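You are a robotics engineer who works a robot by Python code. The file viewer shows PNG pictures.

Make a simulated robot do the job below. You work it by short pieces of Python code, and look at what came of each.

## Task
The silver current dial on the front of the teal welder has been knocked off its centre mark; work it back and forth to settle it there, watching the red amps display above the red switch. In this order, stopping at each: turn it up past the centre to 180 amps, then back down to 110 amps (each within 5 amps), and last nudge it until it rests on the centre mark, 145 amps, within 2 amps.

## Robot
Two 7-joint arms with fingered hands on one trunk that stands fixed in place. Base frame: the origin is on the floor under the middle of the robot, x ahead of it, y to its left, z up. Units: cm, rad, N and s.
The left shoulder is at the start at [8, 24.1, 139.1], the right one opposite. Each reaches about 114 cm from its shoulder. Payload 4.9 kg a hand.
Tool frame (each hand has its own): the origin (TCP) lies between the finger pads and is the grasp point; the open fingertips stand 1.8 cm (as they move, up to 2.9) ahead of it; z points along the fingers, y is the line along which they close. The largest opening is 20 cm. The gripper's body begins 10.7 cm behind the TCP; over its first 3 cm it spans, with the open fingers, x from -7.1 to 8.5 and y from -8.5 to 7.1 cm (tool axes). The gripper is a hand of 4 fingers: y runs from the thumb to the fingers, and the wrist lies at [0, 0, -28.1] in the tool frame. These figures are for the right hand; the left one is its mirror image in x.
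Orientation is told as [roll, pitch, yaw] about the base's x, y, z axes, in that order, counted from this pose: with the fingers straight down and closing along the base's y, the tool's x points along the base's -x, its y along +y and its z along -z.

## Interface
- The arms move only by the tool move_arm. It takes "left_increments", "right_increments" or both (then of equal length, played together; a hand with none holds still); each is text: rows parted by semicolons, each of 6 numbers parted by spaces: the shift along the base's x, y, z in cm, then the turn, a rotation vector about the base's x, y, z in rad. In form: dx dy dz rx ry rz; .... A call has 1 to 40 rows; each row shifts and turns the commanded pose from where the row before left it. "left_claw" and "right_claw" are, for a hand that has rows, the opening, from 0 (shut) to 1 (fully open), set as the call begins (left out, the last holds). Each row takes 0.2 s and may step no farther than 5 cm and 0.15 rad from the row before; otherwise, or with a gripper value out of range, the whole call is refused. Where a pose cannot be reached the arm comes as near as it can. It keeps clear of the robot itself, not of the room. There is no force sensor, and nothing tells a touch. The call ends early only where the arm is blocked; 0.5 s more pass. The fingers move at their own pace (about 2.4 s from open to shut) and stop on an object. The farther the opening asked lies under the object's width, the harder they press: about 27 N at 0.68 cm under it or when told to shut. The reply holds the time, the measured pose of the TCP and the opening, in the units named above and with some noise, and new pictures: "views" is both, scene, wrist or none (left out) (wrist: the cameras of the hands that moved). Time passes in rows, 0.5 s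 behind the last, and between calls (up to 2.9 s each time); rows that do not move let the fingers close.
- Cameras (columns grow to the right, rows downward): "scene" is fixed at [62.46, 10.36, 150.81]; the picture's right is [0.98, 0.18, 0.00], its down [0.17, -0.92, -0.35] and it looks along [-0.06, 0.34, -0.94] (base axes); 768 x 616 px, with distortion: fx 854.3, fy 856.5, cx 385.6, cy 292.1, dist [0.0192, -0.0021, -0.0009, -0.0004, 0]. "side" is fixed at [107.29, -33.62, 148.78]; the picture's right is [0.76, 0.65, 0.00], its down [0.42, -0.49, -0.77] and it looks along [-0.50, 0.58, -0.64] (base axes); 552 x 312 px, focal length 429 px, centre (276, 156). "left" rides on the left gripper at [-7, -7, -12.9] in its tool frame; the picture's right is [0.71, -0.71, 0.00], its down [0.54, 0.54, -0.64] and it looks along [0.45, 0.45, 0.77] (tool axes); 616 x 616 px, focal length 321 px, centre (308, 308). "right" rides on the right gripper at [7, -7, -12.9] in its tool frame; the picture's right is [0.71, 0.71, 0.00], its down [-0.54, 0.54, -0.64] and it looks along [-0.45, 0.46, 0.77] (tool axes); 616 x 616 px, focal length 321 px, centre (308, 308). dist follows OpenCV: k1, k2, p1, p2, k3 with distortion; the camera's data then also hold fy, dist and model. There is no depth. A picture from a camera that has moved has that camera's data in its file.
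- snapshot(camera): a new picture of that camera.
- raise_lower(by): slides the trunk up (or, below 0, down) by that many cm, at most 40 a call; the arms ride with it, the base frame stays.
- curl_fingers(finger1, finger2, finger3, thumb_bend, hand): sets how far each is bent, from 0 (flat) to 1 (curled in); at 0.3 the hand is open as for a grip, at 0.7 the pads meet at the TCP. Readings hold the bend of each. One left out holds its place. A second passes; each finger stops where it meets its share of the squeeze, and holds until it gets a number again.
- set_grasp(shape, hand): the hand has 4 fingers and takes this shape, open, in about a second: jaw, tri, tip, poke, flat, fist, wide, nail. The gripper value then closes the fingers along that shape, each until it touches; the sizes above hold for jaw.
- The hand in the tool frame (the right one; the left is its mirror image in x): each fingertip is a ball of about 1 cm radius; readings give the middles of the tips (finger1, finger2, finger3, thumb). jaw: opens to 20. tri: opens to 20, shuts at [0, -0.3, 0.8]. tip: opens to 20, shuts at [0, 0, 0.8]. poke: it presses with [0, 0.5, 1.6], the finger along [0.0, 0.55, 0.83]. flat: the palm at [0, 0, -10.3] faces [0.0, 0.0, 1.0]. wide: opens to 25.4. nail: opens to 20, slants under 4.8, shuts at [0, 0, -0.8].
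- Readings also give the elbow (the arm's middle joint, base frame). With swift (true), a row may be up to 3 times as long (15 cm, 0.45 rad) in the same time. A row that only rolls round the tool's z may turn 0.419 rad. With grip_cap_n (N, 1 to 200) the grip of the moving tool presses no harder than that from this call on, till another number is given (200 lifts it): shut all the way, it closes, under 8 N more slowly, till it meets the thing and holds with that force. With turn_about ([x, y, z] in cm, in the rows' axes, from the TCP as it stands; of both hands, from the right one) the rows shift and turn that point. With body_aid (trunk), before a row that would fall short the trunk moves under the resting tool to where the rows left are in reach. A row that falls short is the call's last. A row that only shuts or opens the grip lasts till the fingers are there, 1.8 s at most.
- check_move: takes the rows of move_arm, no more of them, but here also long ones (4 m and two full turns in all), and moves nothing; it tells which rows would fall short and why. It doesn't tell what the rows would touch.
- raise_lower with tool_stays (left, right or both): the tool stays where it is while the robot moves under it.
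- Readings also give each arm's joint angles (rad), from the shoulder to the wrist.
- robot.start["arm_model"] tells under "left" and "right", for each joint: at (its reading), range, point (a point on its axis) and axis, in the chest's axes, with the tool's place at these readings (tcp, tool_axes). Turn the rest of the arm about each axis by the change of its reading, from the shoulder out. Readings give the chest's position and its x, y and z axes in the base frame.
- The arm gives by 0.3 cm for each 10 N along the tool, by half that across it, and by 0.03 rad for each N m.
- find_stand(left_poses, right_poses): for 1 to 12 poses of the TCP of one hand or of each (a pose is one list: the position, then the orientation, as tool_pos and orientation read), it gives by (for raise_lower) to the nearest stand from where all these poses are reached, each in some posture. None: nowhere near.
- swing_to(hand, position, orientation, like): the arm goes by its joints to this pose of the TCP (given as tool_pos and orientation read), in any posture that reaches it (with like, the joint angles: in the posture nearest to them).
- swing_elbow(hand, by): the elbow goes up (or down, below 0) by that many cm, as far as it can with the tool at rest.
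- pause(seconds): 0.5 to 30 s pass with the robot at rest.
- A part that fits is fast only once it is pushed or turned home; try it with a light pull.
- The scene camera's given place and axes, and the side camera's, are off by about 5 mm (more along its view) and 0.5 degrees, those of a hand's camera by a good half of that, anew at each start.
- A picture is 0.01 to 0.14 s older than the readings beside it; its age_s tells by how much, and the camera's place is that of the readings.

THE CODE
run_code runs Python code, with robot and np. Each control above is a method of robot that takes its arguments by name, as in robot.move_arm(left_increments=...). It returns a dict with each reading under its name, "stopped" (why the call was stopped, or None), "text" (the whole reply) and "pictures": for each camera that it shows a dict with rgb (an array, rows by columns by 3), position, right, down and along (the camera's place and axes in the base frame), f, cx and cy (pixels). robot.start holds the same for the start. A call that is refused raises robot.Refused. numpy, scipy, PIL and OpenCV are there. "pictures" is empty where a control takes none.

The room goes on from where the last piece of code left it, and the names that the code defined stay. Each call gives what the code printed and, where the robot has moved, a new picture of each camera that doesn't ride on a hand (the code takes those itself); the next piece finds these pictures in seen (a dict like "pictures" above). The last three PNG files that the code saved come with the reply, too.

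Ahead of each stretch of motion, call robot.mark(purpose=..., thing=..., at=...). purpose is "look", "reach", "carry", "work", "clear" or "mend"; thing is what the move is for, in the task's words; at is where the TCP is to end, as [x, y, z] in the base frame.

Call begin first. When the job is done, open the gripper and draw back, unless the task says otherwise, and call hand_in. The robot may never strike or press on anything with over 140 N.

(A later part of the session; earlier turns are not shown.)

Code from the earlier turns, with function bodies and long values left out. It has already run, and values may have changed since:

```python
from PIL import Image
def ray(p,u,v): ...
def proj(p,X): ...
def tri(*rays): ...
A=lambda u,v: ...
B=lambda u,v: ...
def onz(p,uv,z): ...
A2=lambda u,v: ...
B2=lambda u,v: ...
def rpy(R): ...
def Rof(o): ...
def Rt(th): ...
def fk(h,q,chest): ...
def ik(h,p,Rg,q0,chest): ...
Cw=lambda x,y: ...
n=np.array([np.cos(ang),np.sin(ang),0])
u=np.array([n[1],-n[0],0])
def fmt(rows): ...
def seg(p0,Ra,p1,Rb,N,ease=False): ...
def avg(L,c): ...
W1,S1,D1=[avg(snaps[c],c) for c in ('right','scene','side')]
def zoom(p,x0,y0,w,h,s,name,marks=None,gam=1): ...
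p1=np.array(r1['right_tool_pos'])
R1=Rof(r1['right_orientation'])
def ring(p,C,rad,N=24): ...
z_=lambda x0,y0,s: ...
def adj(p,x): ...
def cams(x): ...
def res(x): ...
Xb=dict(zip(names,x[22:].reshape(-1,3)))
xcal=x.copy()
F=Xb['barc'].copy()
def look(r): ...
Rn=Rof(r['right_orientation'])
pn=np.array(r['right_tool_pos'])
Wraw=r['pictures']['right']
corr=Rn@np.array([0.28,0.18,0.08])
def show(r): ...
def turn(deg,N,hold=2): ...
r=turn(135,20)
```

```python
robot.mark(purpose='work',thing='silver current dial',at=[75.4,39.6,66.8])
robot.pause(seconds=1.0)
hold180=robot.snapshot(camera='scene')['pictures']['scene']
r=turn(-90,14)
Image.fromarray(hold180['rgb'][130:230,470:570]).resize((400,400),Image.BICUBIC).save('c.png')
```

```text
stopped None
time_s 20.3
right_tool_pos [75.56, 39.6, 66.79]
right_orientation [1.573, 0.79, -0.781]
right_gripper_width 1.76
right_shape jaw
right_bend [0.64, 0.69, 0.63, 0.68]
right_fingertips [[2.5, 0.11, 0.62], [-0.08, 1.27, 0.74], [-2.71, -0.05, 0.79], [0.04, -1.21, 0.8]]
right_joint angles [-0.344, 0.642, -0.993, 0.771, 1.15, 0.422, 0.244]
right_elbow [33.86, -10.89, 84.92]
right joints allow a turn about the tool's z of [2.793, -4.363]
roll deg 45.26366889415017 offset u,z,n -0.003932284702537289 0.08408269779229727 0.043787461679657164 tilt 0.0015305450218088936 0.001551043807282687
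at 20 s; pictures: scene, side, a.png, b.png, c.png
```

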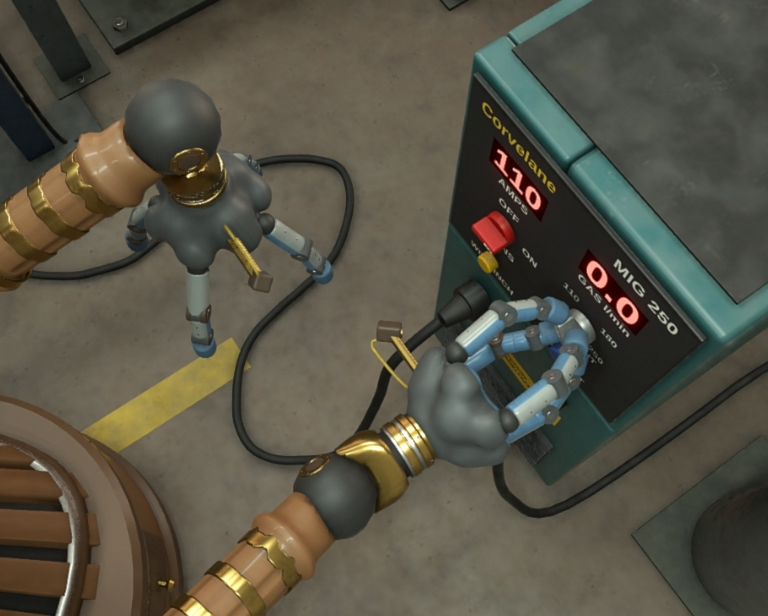

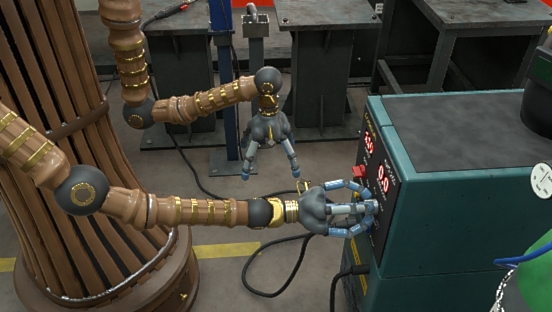

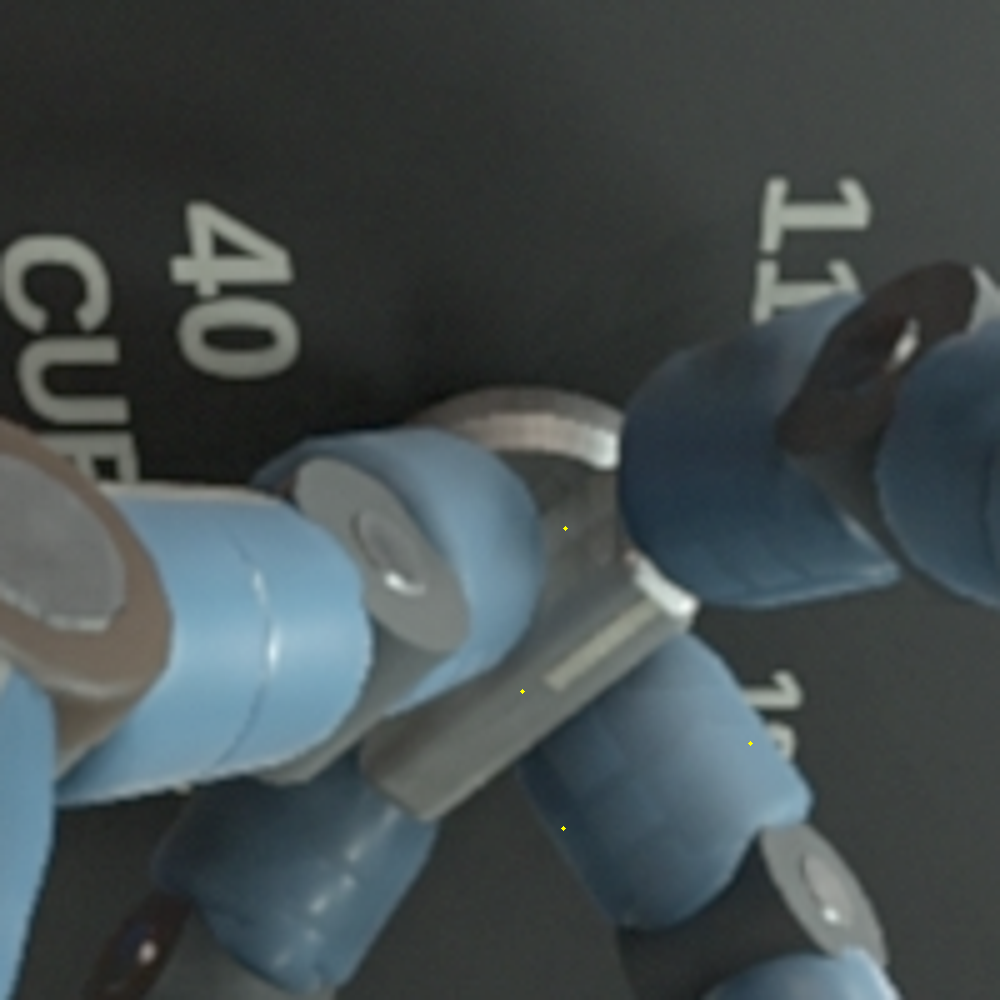

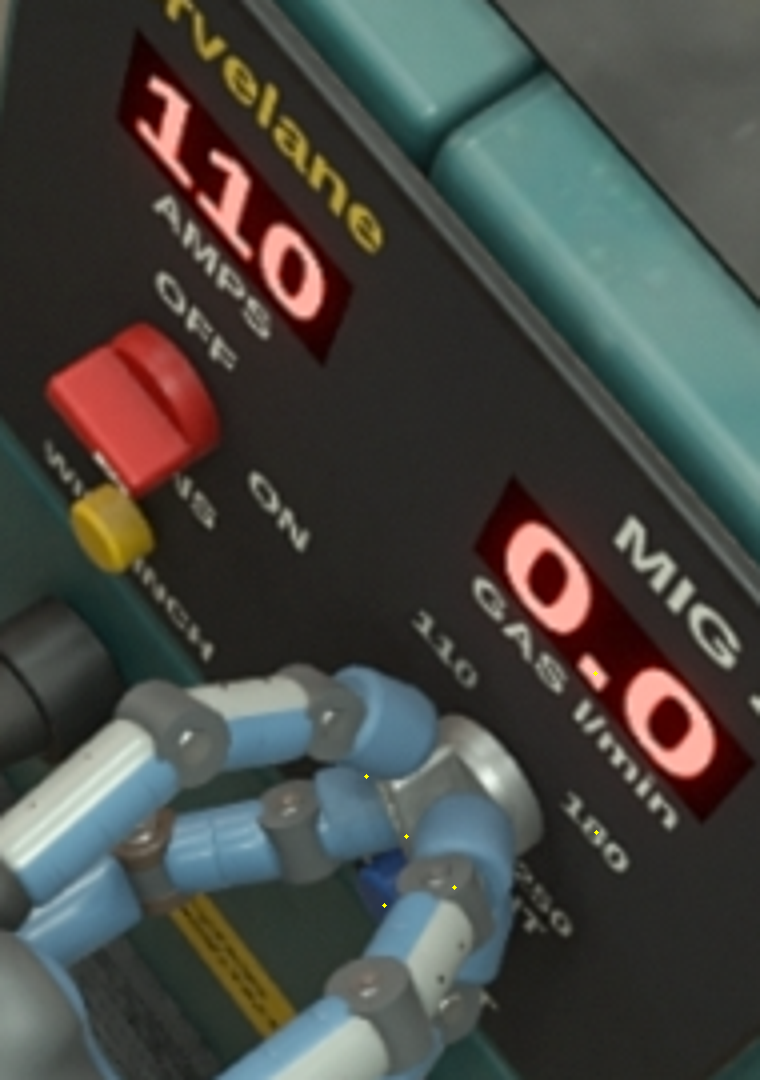

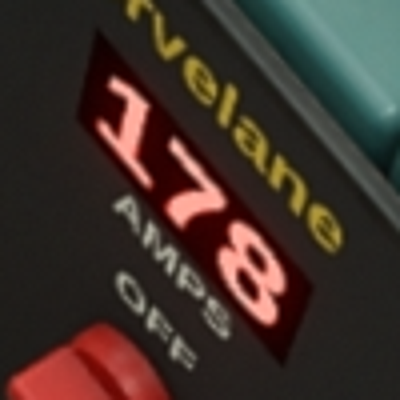

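```python
robot.mark(purpose='work',thing='silver current dial',at=[75.4,39.6,66.8])
robot.pause(seconds=1.0)
hold110=robot.snapshot(camera='scene')['pictures']['scene']
r=turn(47.5,9)
Image.fromarray(hold110['rgb'][130:230,470:570]).resize((400,400),Image.BICUBIC).save('c.png')
```

```text
stopped None
time_s 24.0
right_tool_pos [75.6, 39.56, 66.82]
right_orientation [-1.588, 1.526, 2.342]
right_gripper_width 1.86
right_shape jaw
right_bend [0.64, 0.69, 0.63, 0.68]
right_fingertips [[2.5, 0.11, 0.62], [-0.05, 1.25, 0.71], [-2.81, -0.02, 0.78], [0.0, -1.29, 0.76]]
right_joint angles [-0.325, 0.661, -1.065, 0.773, 1.229, 0.443, 1.044]
right_elbow [34.28, -11.2, 84.94]
right joints allow a turn about the tool's z of [1.92, -5.236]
roll deg 92.56626268873308 offset u,z,n 0.05263571930062661 0.1140826977922842 0.043540635632959485 tilt 0.00137139439331256 0.0007703656420355587
at 24 s; pictures: scene, side, a.png, b.png, c.png
```

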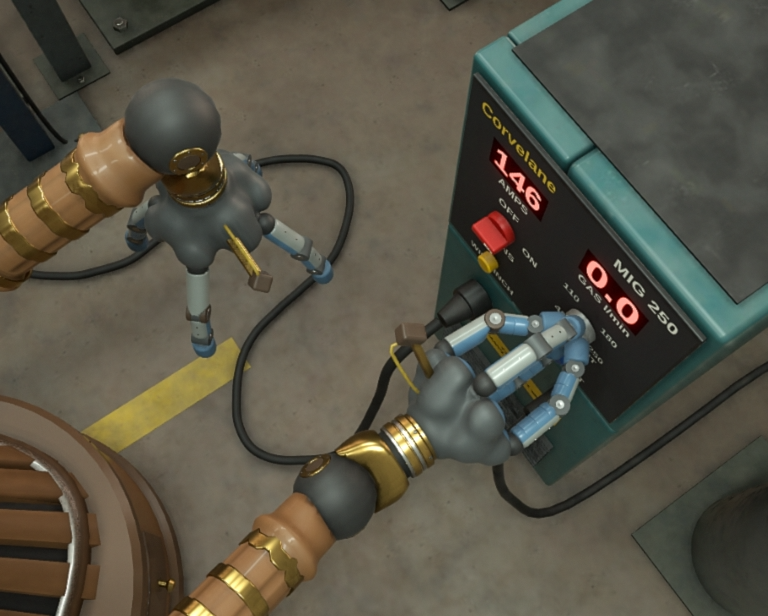

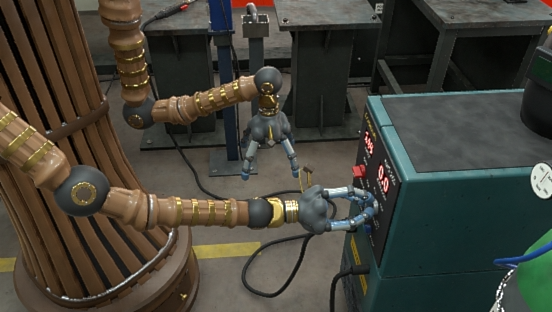

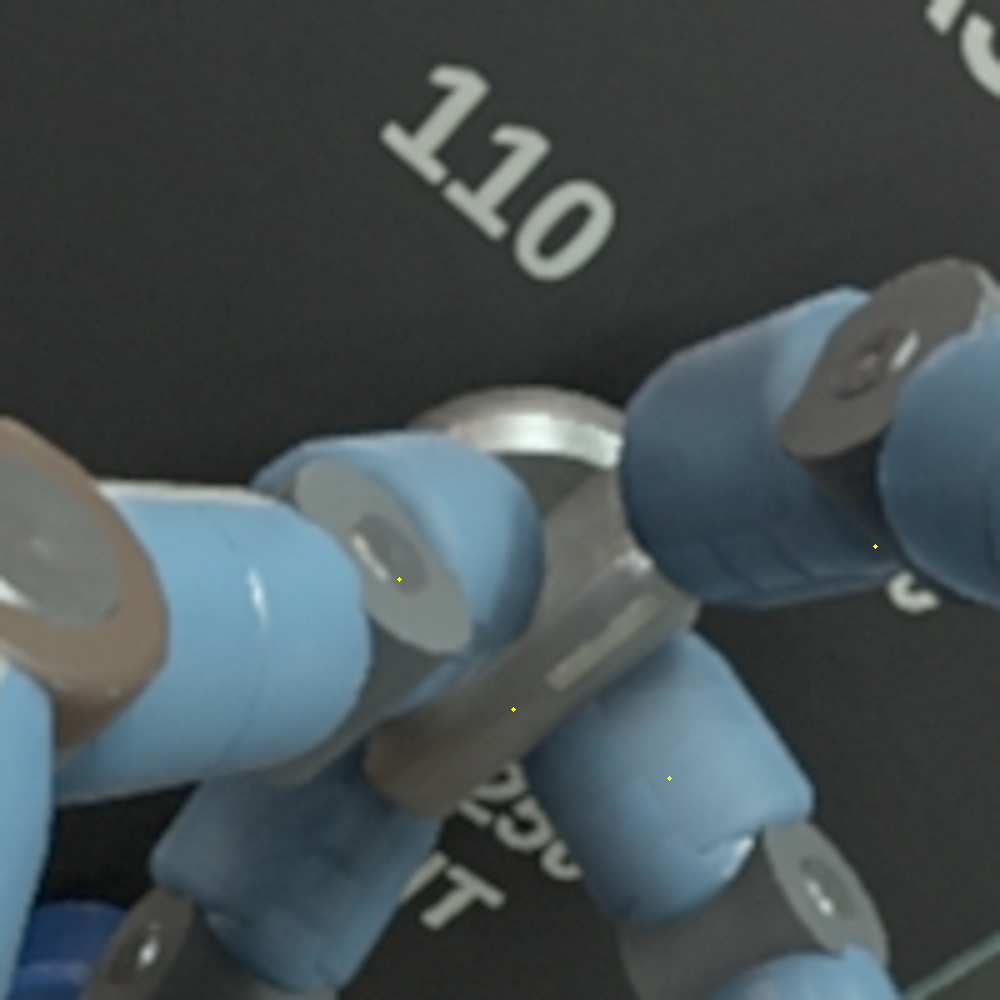

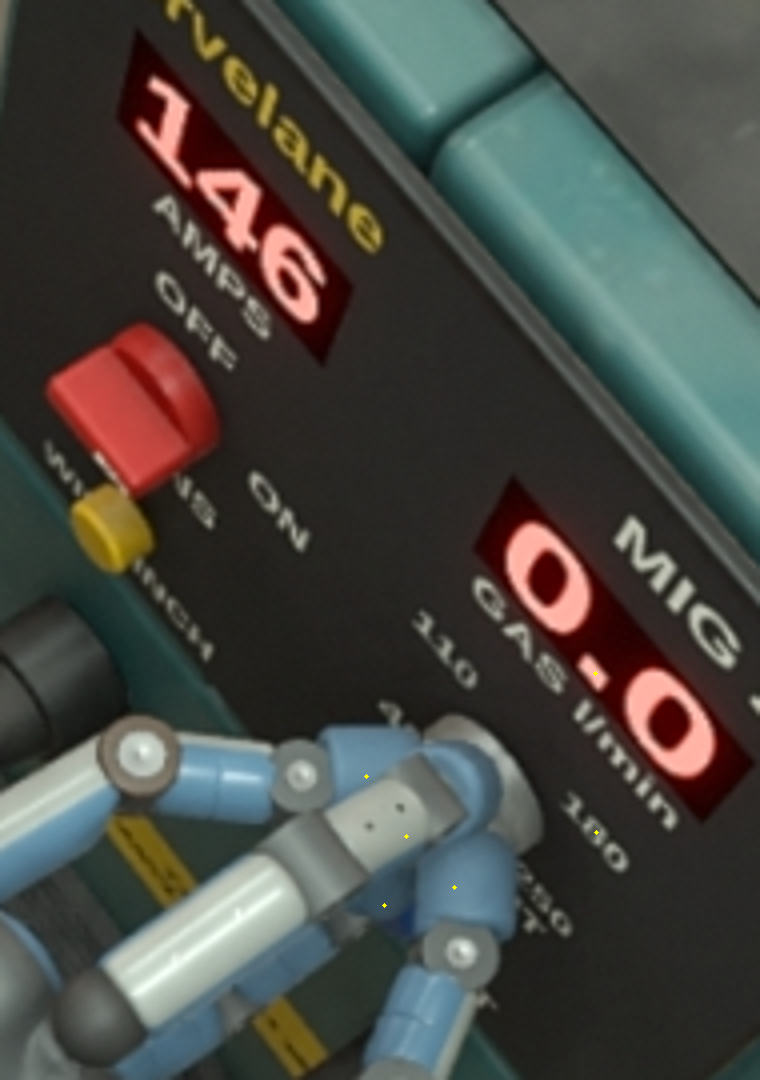

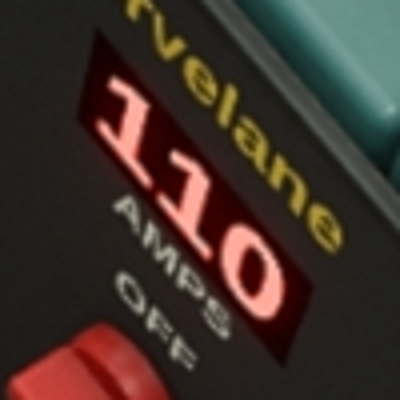

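```python
robot.mark(purpose='work',thing='silver current dial',at=[75.5,39.6,66.8])
r=turn(-2.2,2,hold=1)
```

```text
stopped None
time_s 25.1
right_tool_pos [75.61, 39.57, 66.82]
right_orientation [-1.73, 1.561, 2.197]
right_gripper_width 1.85
right_shape jaw
right_bend [0.64, 0.69, 0.63, 0.68]
right_fingertips [[2.5, 0.11, 0.62], [-0.07, 1.36, 0.72], [-2.82, -0.09, 0.81], [0.0, -1.29, 0.76]]
right_joint angles [-0.328, 0.661, -1.059, 0.768, 1.222, 0.445, 1.016]
right_elbow [34.3, -11.35, 85.04]
right joints allow a turn about the tool's z of [1.92, -5.061]
roll deg 90.55419505191485 offset u,z,n 0.05269742581230481 0.1140826977922842 0.05768263663375422 tilt 0.004361631778772336 0.0015530064456559939
at 25 s; pictures: scene, side, a.png, b.png, c.png
```

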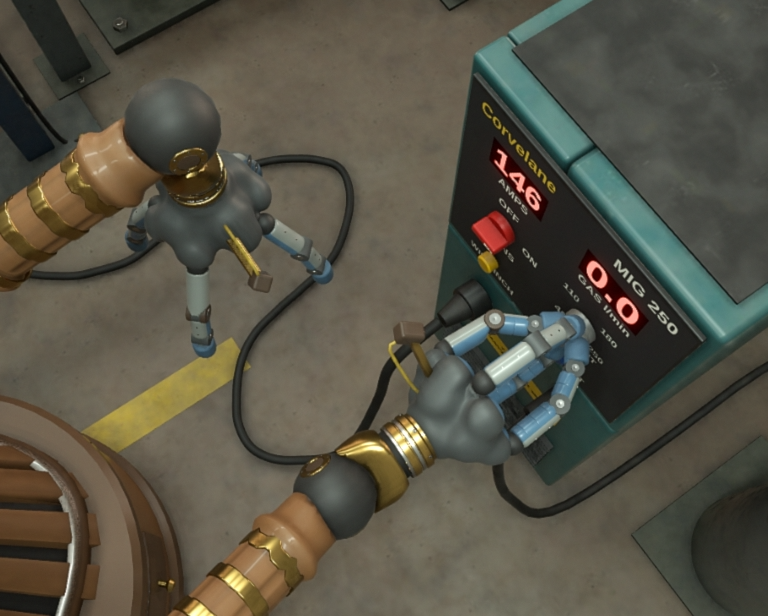

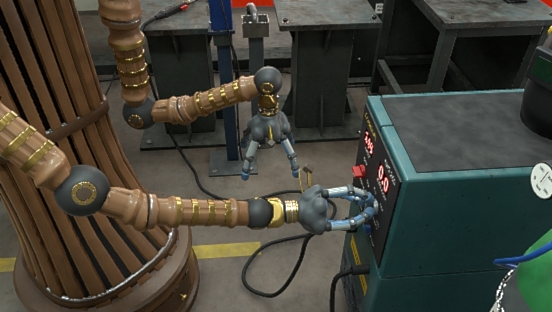

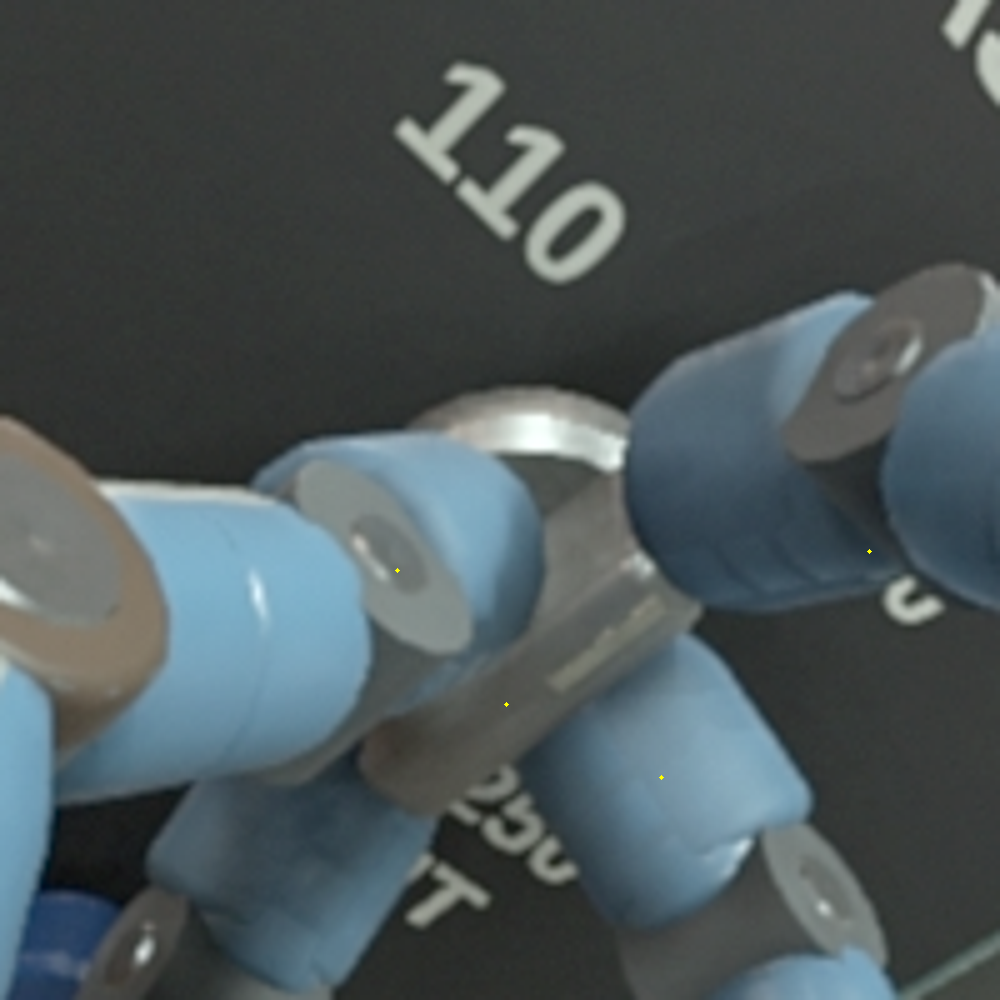

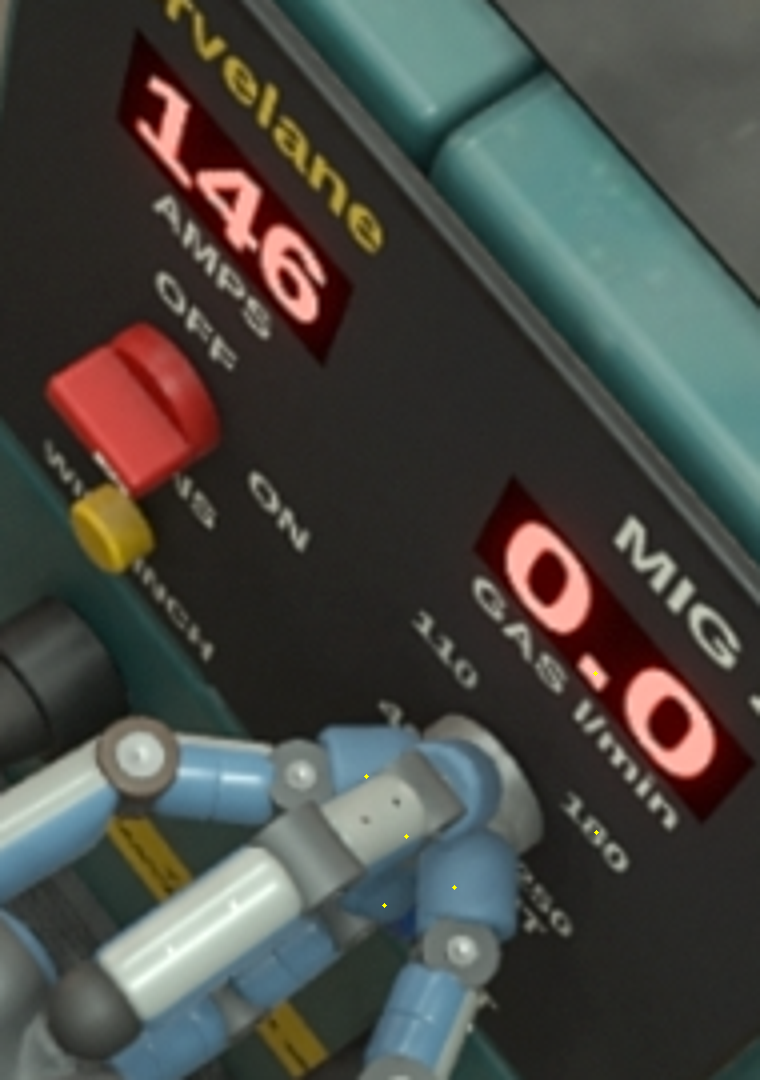

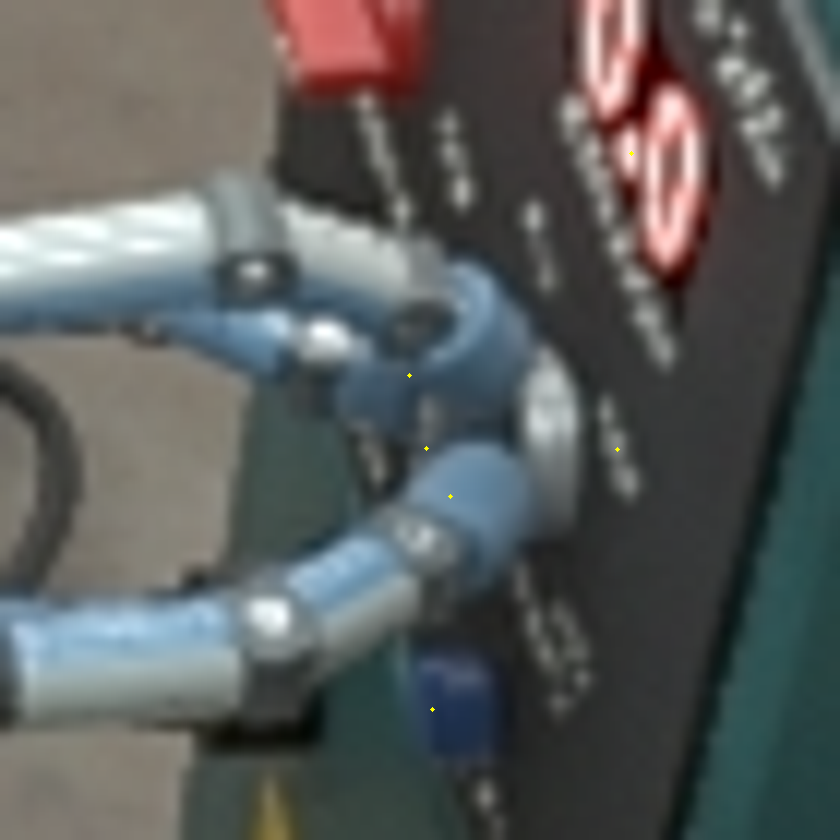

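```python
robot.mark(purpose='work',thing='silver current dial',at=[75.5,39.6,66.8])
r=turn(-1.2,1,hold=1)
```

```text
stopped None
time_s 26.0
right_tool_pos [75.61, 39.57, 66.83]
right_orientation [1.52, 1.562, -0.836]
right_gripper_width 1.84
right_shape jaw
right_bend [0.64, 0.69, 0.63, 0.68]
right_fingertips [[2.5, 0.11, 0.62], [-0.07, 1.36, 0.72], [-2.82, -0.09, 0.81], [0.0, -1.29, 0.76]]
right_joint angles [-0.328, 0.66, -1.052, 0.771, 1.222, 0.44, 0.99]
right_elbow [34.15, -10.85, 85.1]
right joints allow a turn about the tool's z of [1.92, -5.061]
roll deg 89.49665332427716 offset u,z,n 0.05269742581230481 0.12408269779228931 0.05768263663375422 tilt 0.004170782230452072 -0.000446623202660687
at 26 s; pictures: scene, side, a.png, b.png, c.png
```

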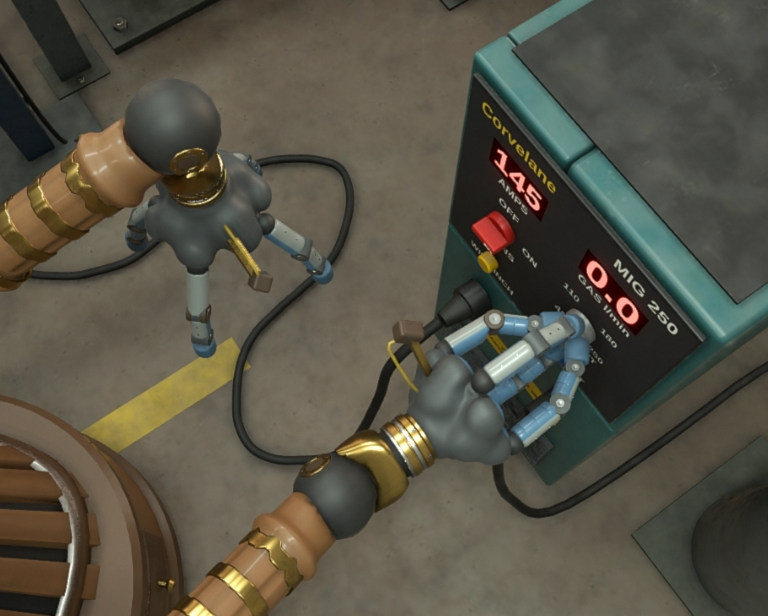

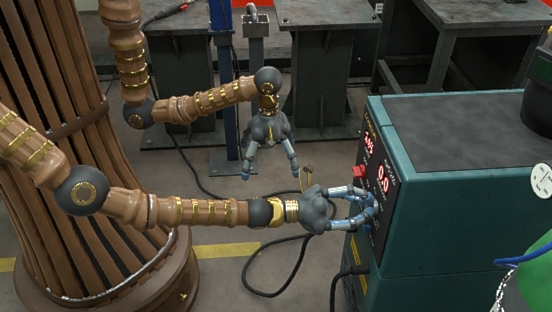

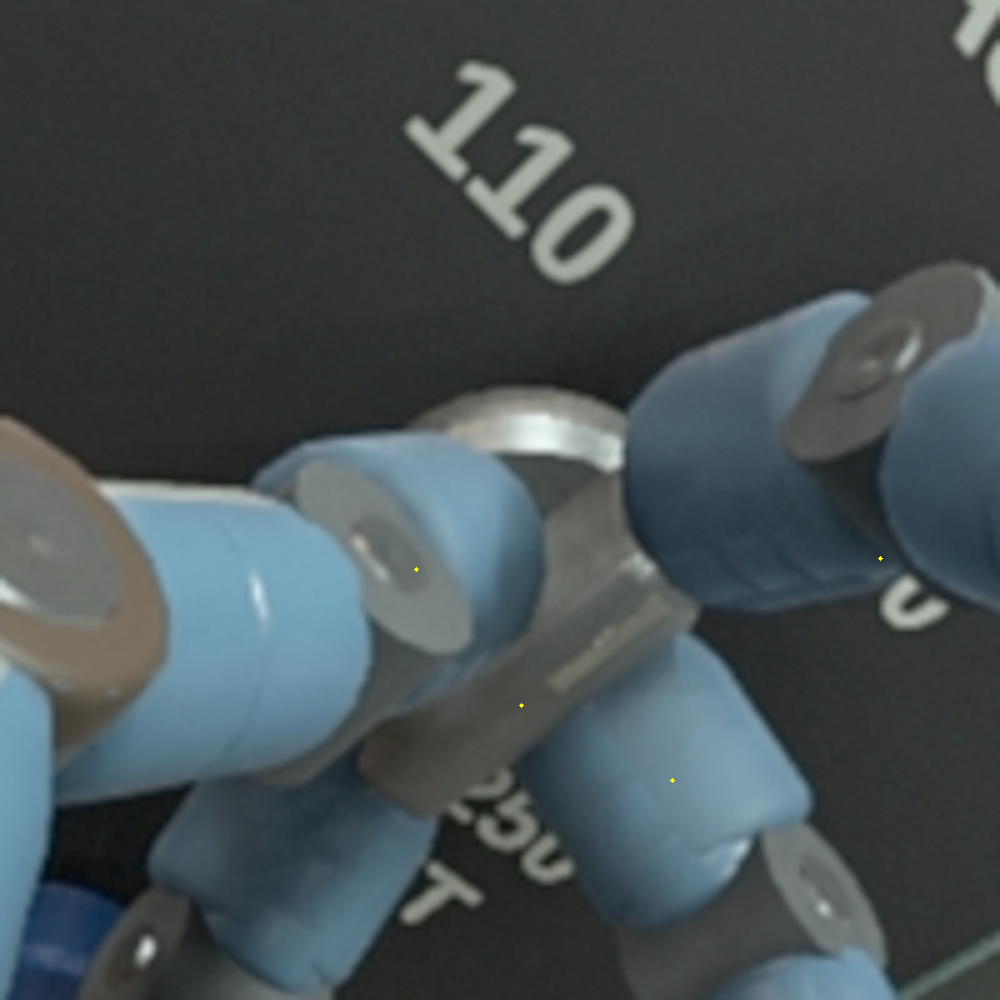

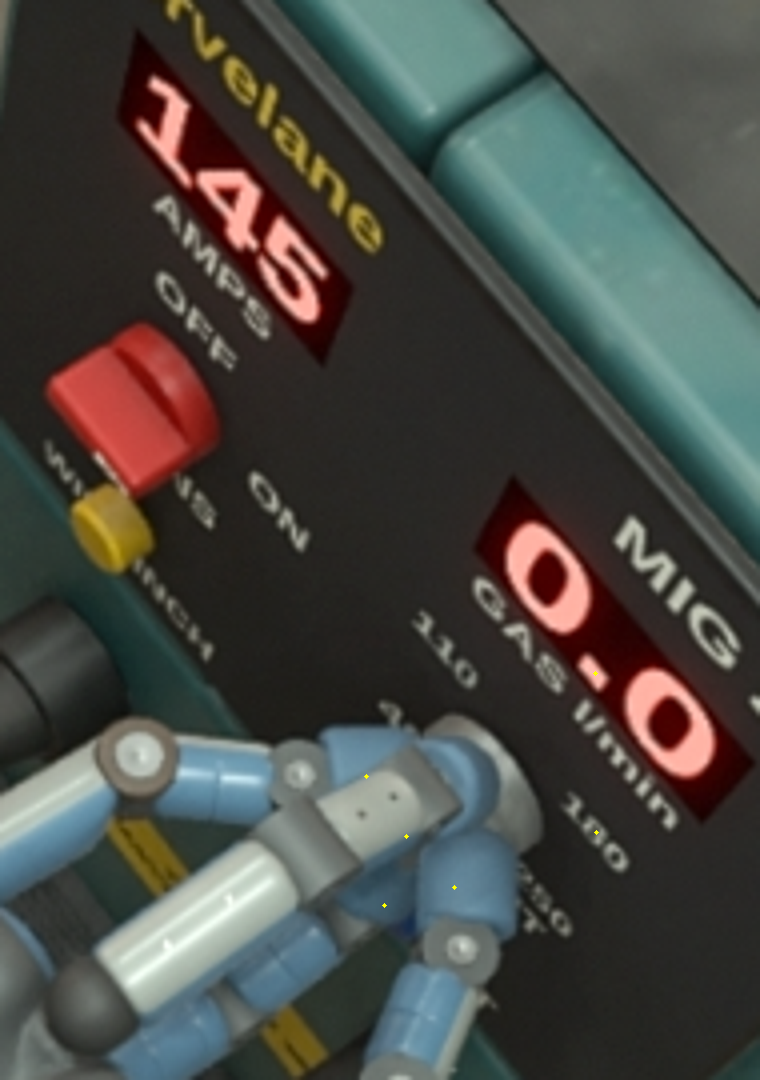

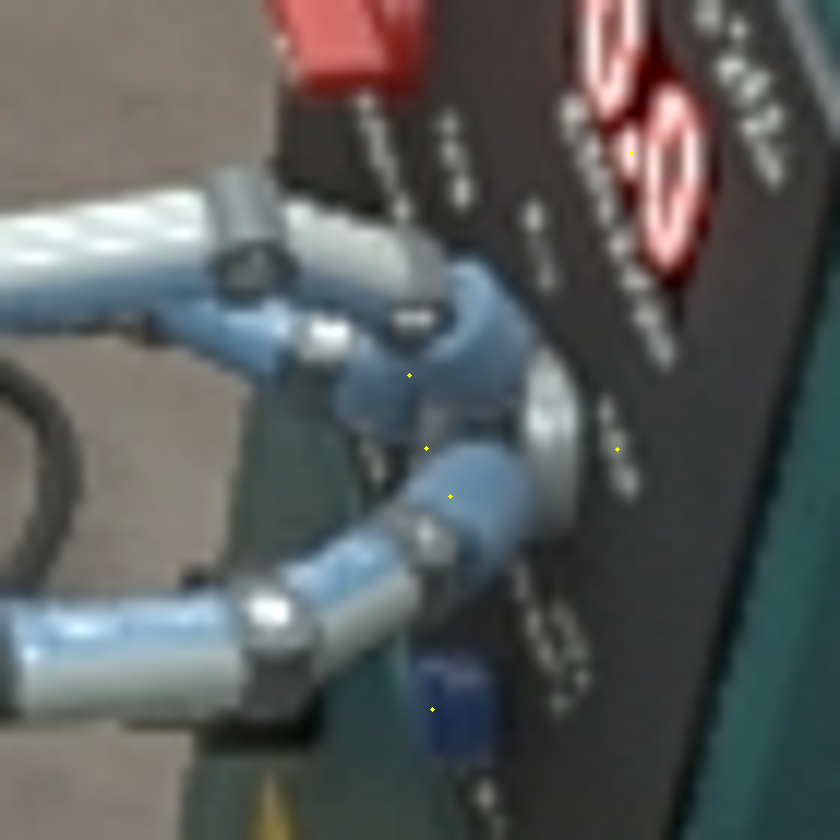

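```python
back=np.array(r['right_tool_pos'])-15*n
robot.mark(purpose='clear',thing='silver current dial',at=[float(v) for v in back])
r=robot.move_arm(right_increments=fmt([np.zeros(6)]*2),right_claw=0.32,views='none');show(r);look(r);
```

```text
stopped None
time_s 27.9
right_tool_pos [75.42, 39.6, 66.85]
right_orientation [1.49, 1.558, -0.863]
right_gripper_width 6.43
right_shape jaw
right_bend [0.57, 0.57, 0.57, 0.57]
right_fingertips [[4.31, -0.02, 0.79], [-0.05, 4.14, 0.77], [-4.28, 0.05, 0.9], [-0.08, -4.01, 0.82]]
right_joint angles [-0.326, 0.658, -1.054, 0.773, 1.222, 0.44, 0.984]
right_elbow [34.26, -11.43, 84.68]
right joints allow a turn about the tool's z of [1.92, -5.061]
roll deg 89.26921591811552 offset u,z,n -0.10335823728979765 0.14408269779228533 -0.0547745997441788 tilt 0.0011754182393436817 -0.0010327434963990356
at 28 s; pictures: scene, side, a.png, b.png, c.png
```

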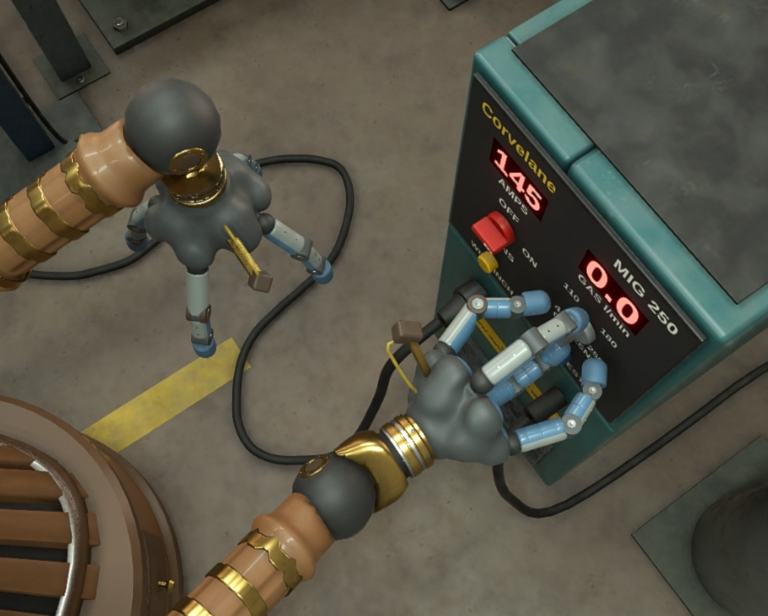

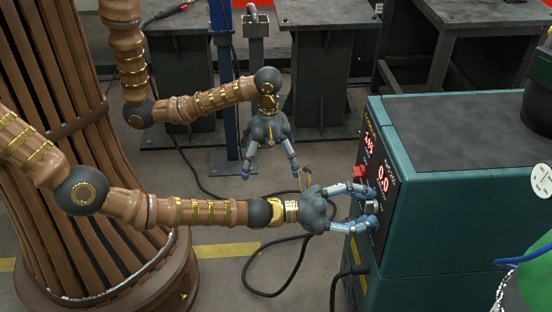

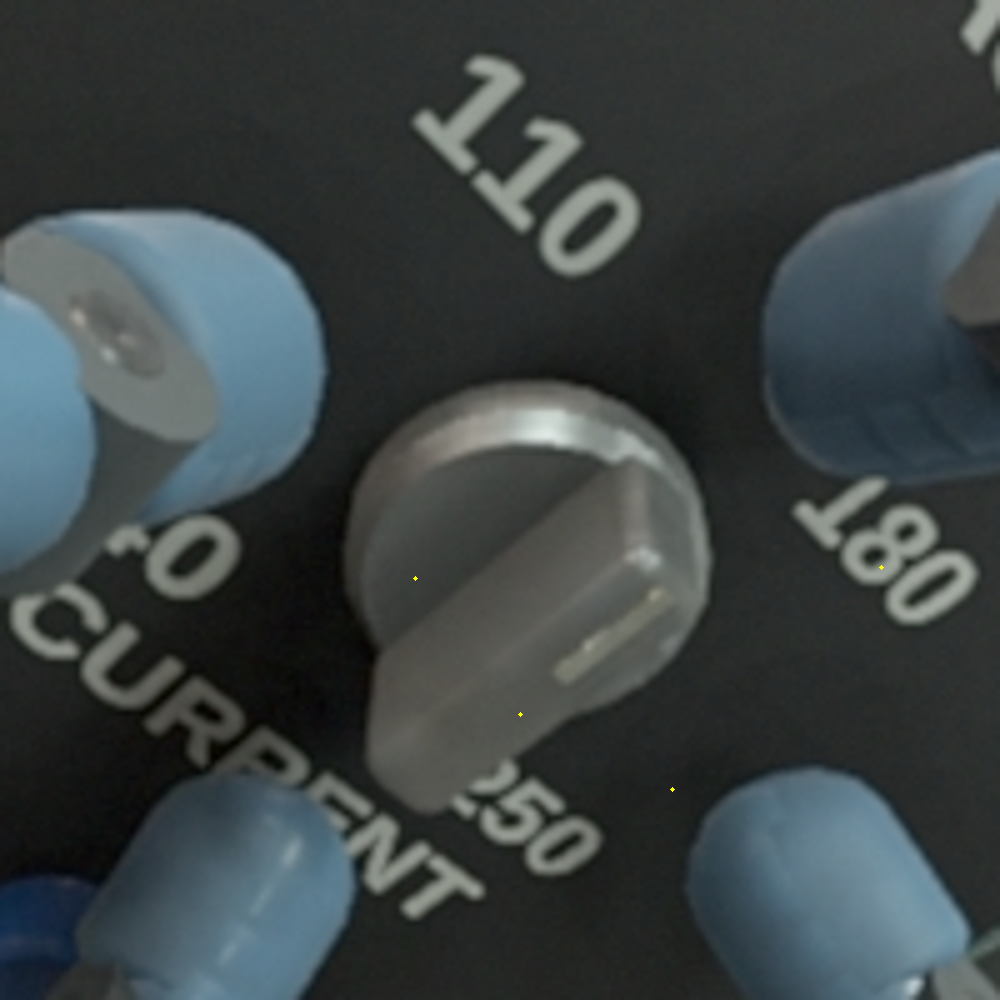

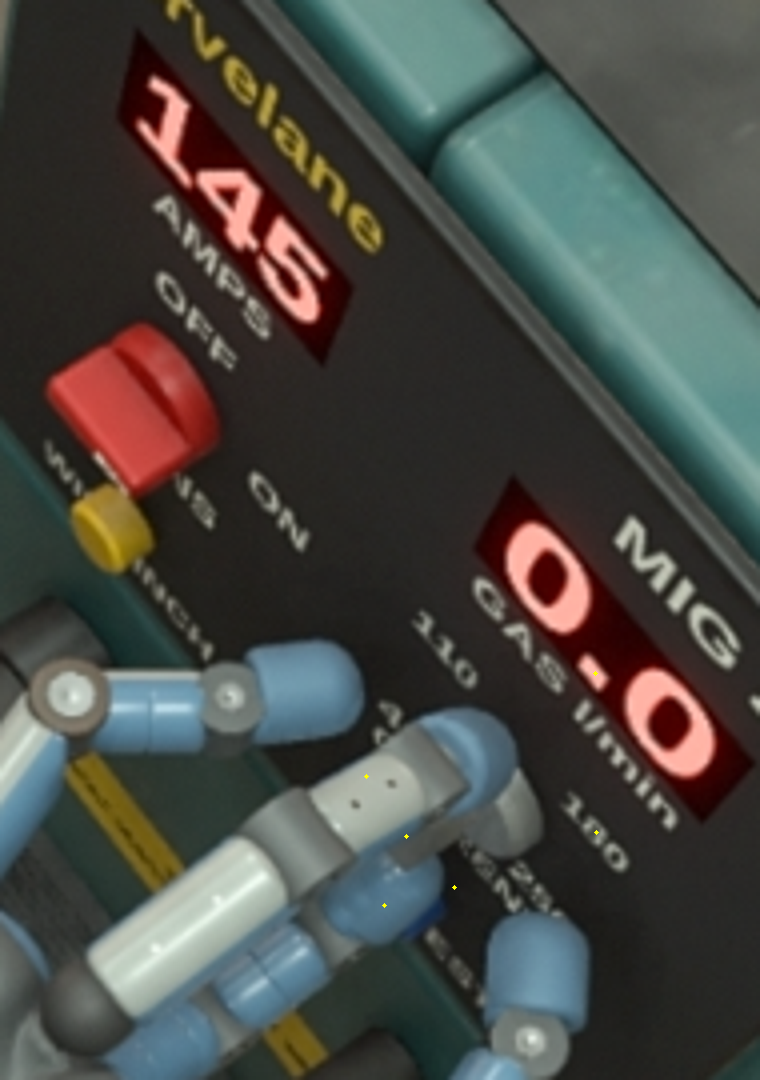

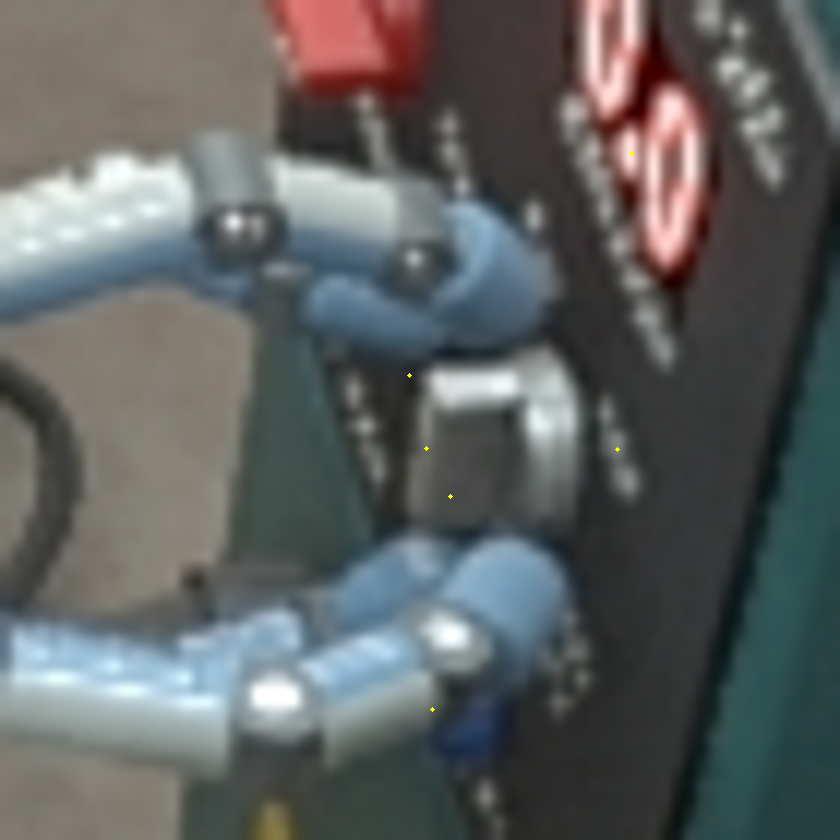

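```python
pn=np.array(r['right_tool_pos'])
rows=seg(pn,np.eye(3),pn-15*n,np.eye(3),7,ease=True)
ck=robot.check_move(right_increments=fmt(rows))['text'];print(ck)
assert ck.startswith('every row')
r=robot.move_arm(right_increments=fmt(rows),views='none');show(r)
Sf=robot.snapshot(camera='scene')['pictures']['scene'];Wf=robot.snapshot(camera='right')['pictures']['right']
zoom(Sf,460,130,190,270,4,'b.png');Image.fromarray(Wf['rgb']).save('a.png')
```

```text
every row is in reach
right fingertips at the last pose, as now bent (base frame): [[65.3, 29.5, 71.1], [68.3, 26.5, 66.9], [65.4, 29.5, 62.5], [62.4, 32.4, 66.8]]
stopped None
time_s 29.8
right_tool_pos [64.74, 28.76, 66.99]
right_orientation [1.404, 1.557, -0.955]
right_gripper_width 6.34
right_shape jaw
right_bend [0.57, 0.57, 0.57, 0.57]
right_fingertips [[4.22, -0.01, 0.83], [-0.05, 4.14, 0.77], [-4.28, -0.09, 0.83], [-0.08, -4.01, 0.82]]
right_joint angles [0.223, 0.204, -1.162, 1.382, 1.08, 0.166, 0.672]
right_elbow [19.17, -22.65, 75.48]
right joints allow a turn about the tool's z of [2.443, -5.585]
roll deg 89.2204798298551 offset u,z,n -0.056618435843794224 0.2840826977922859 -15.27206132869034 tilt 0.007184333189274841 -0.0022904486256968837
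at 30 s; pictures: scene, side, b.png, a.png
```

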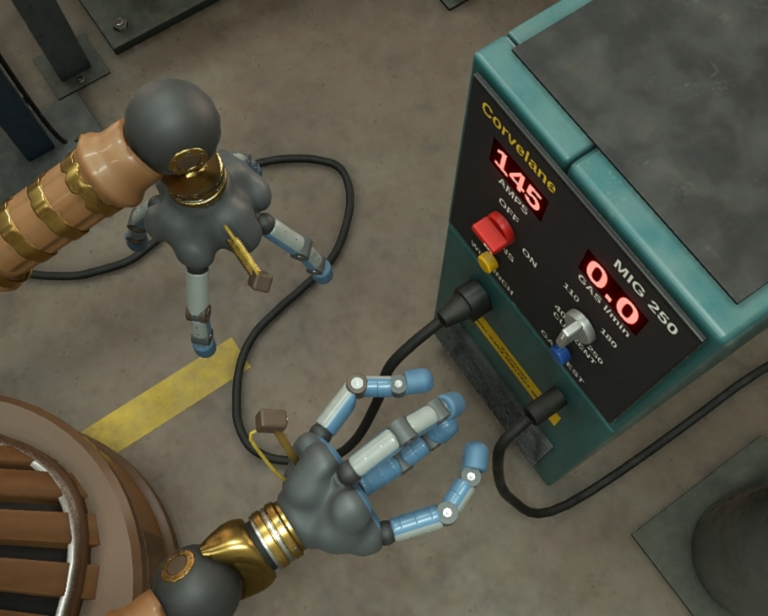

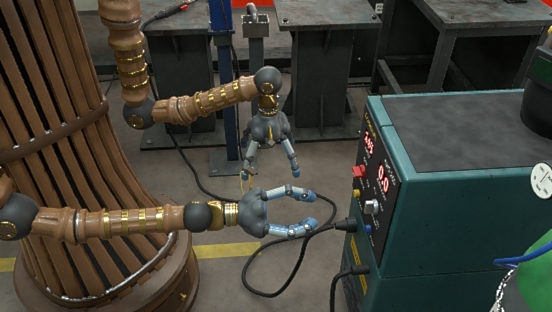

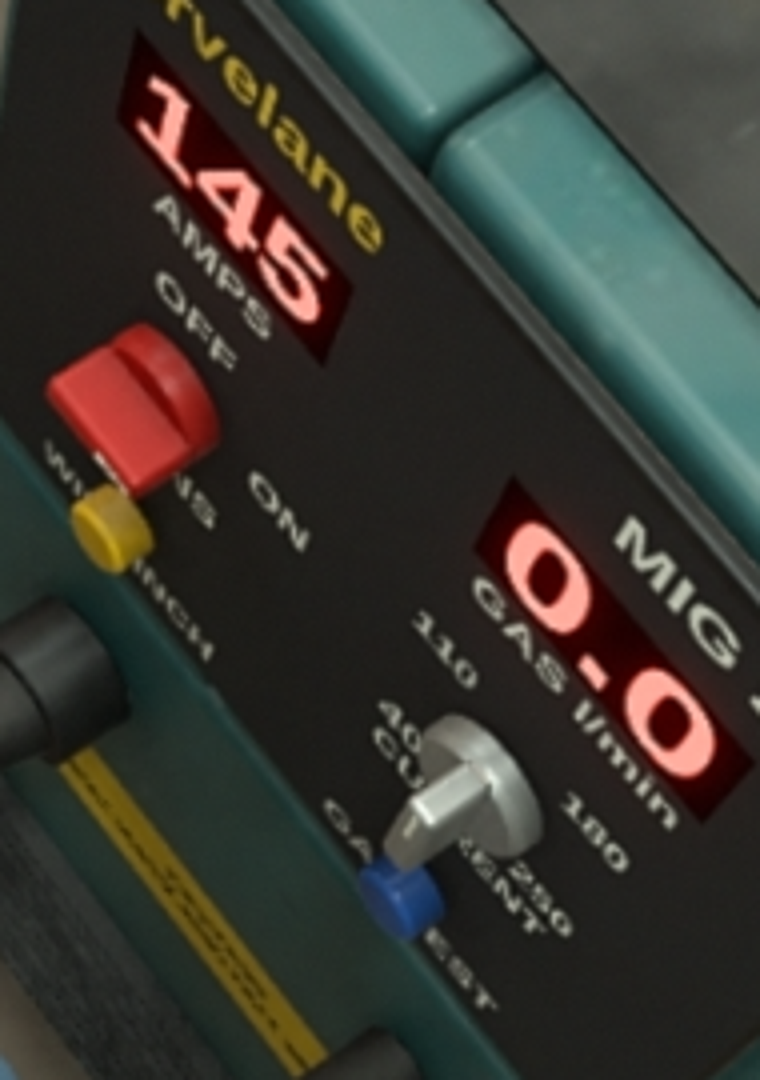

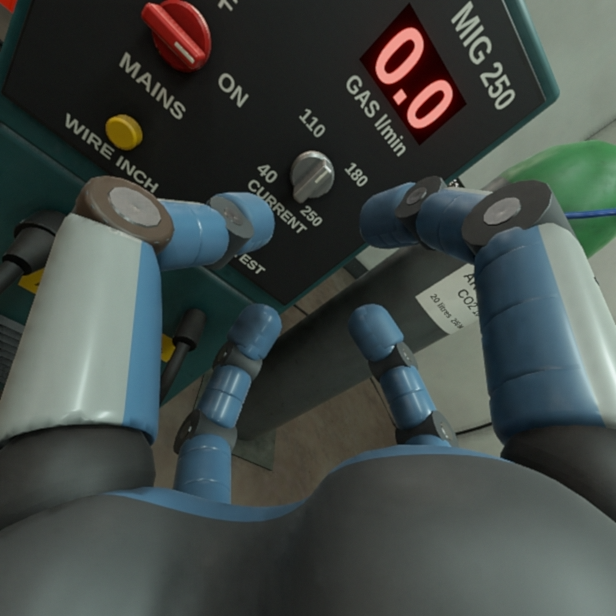

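Request:
hand_in()

```text
Handed in.
```

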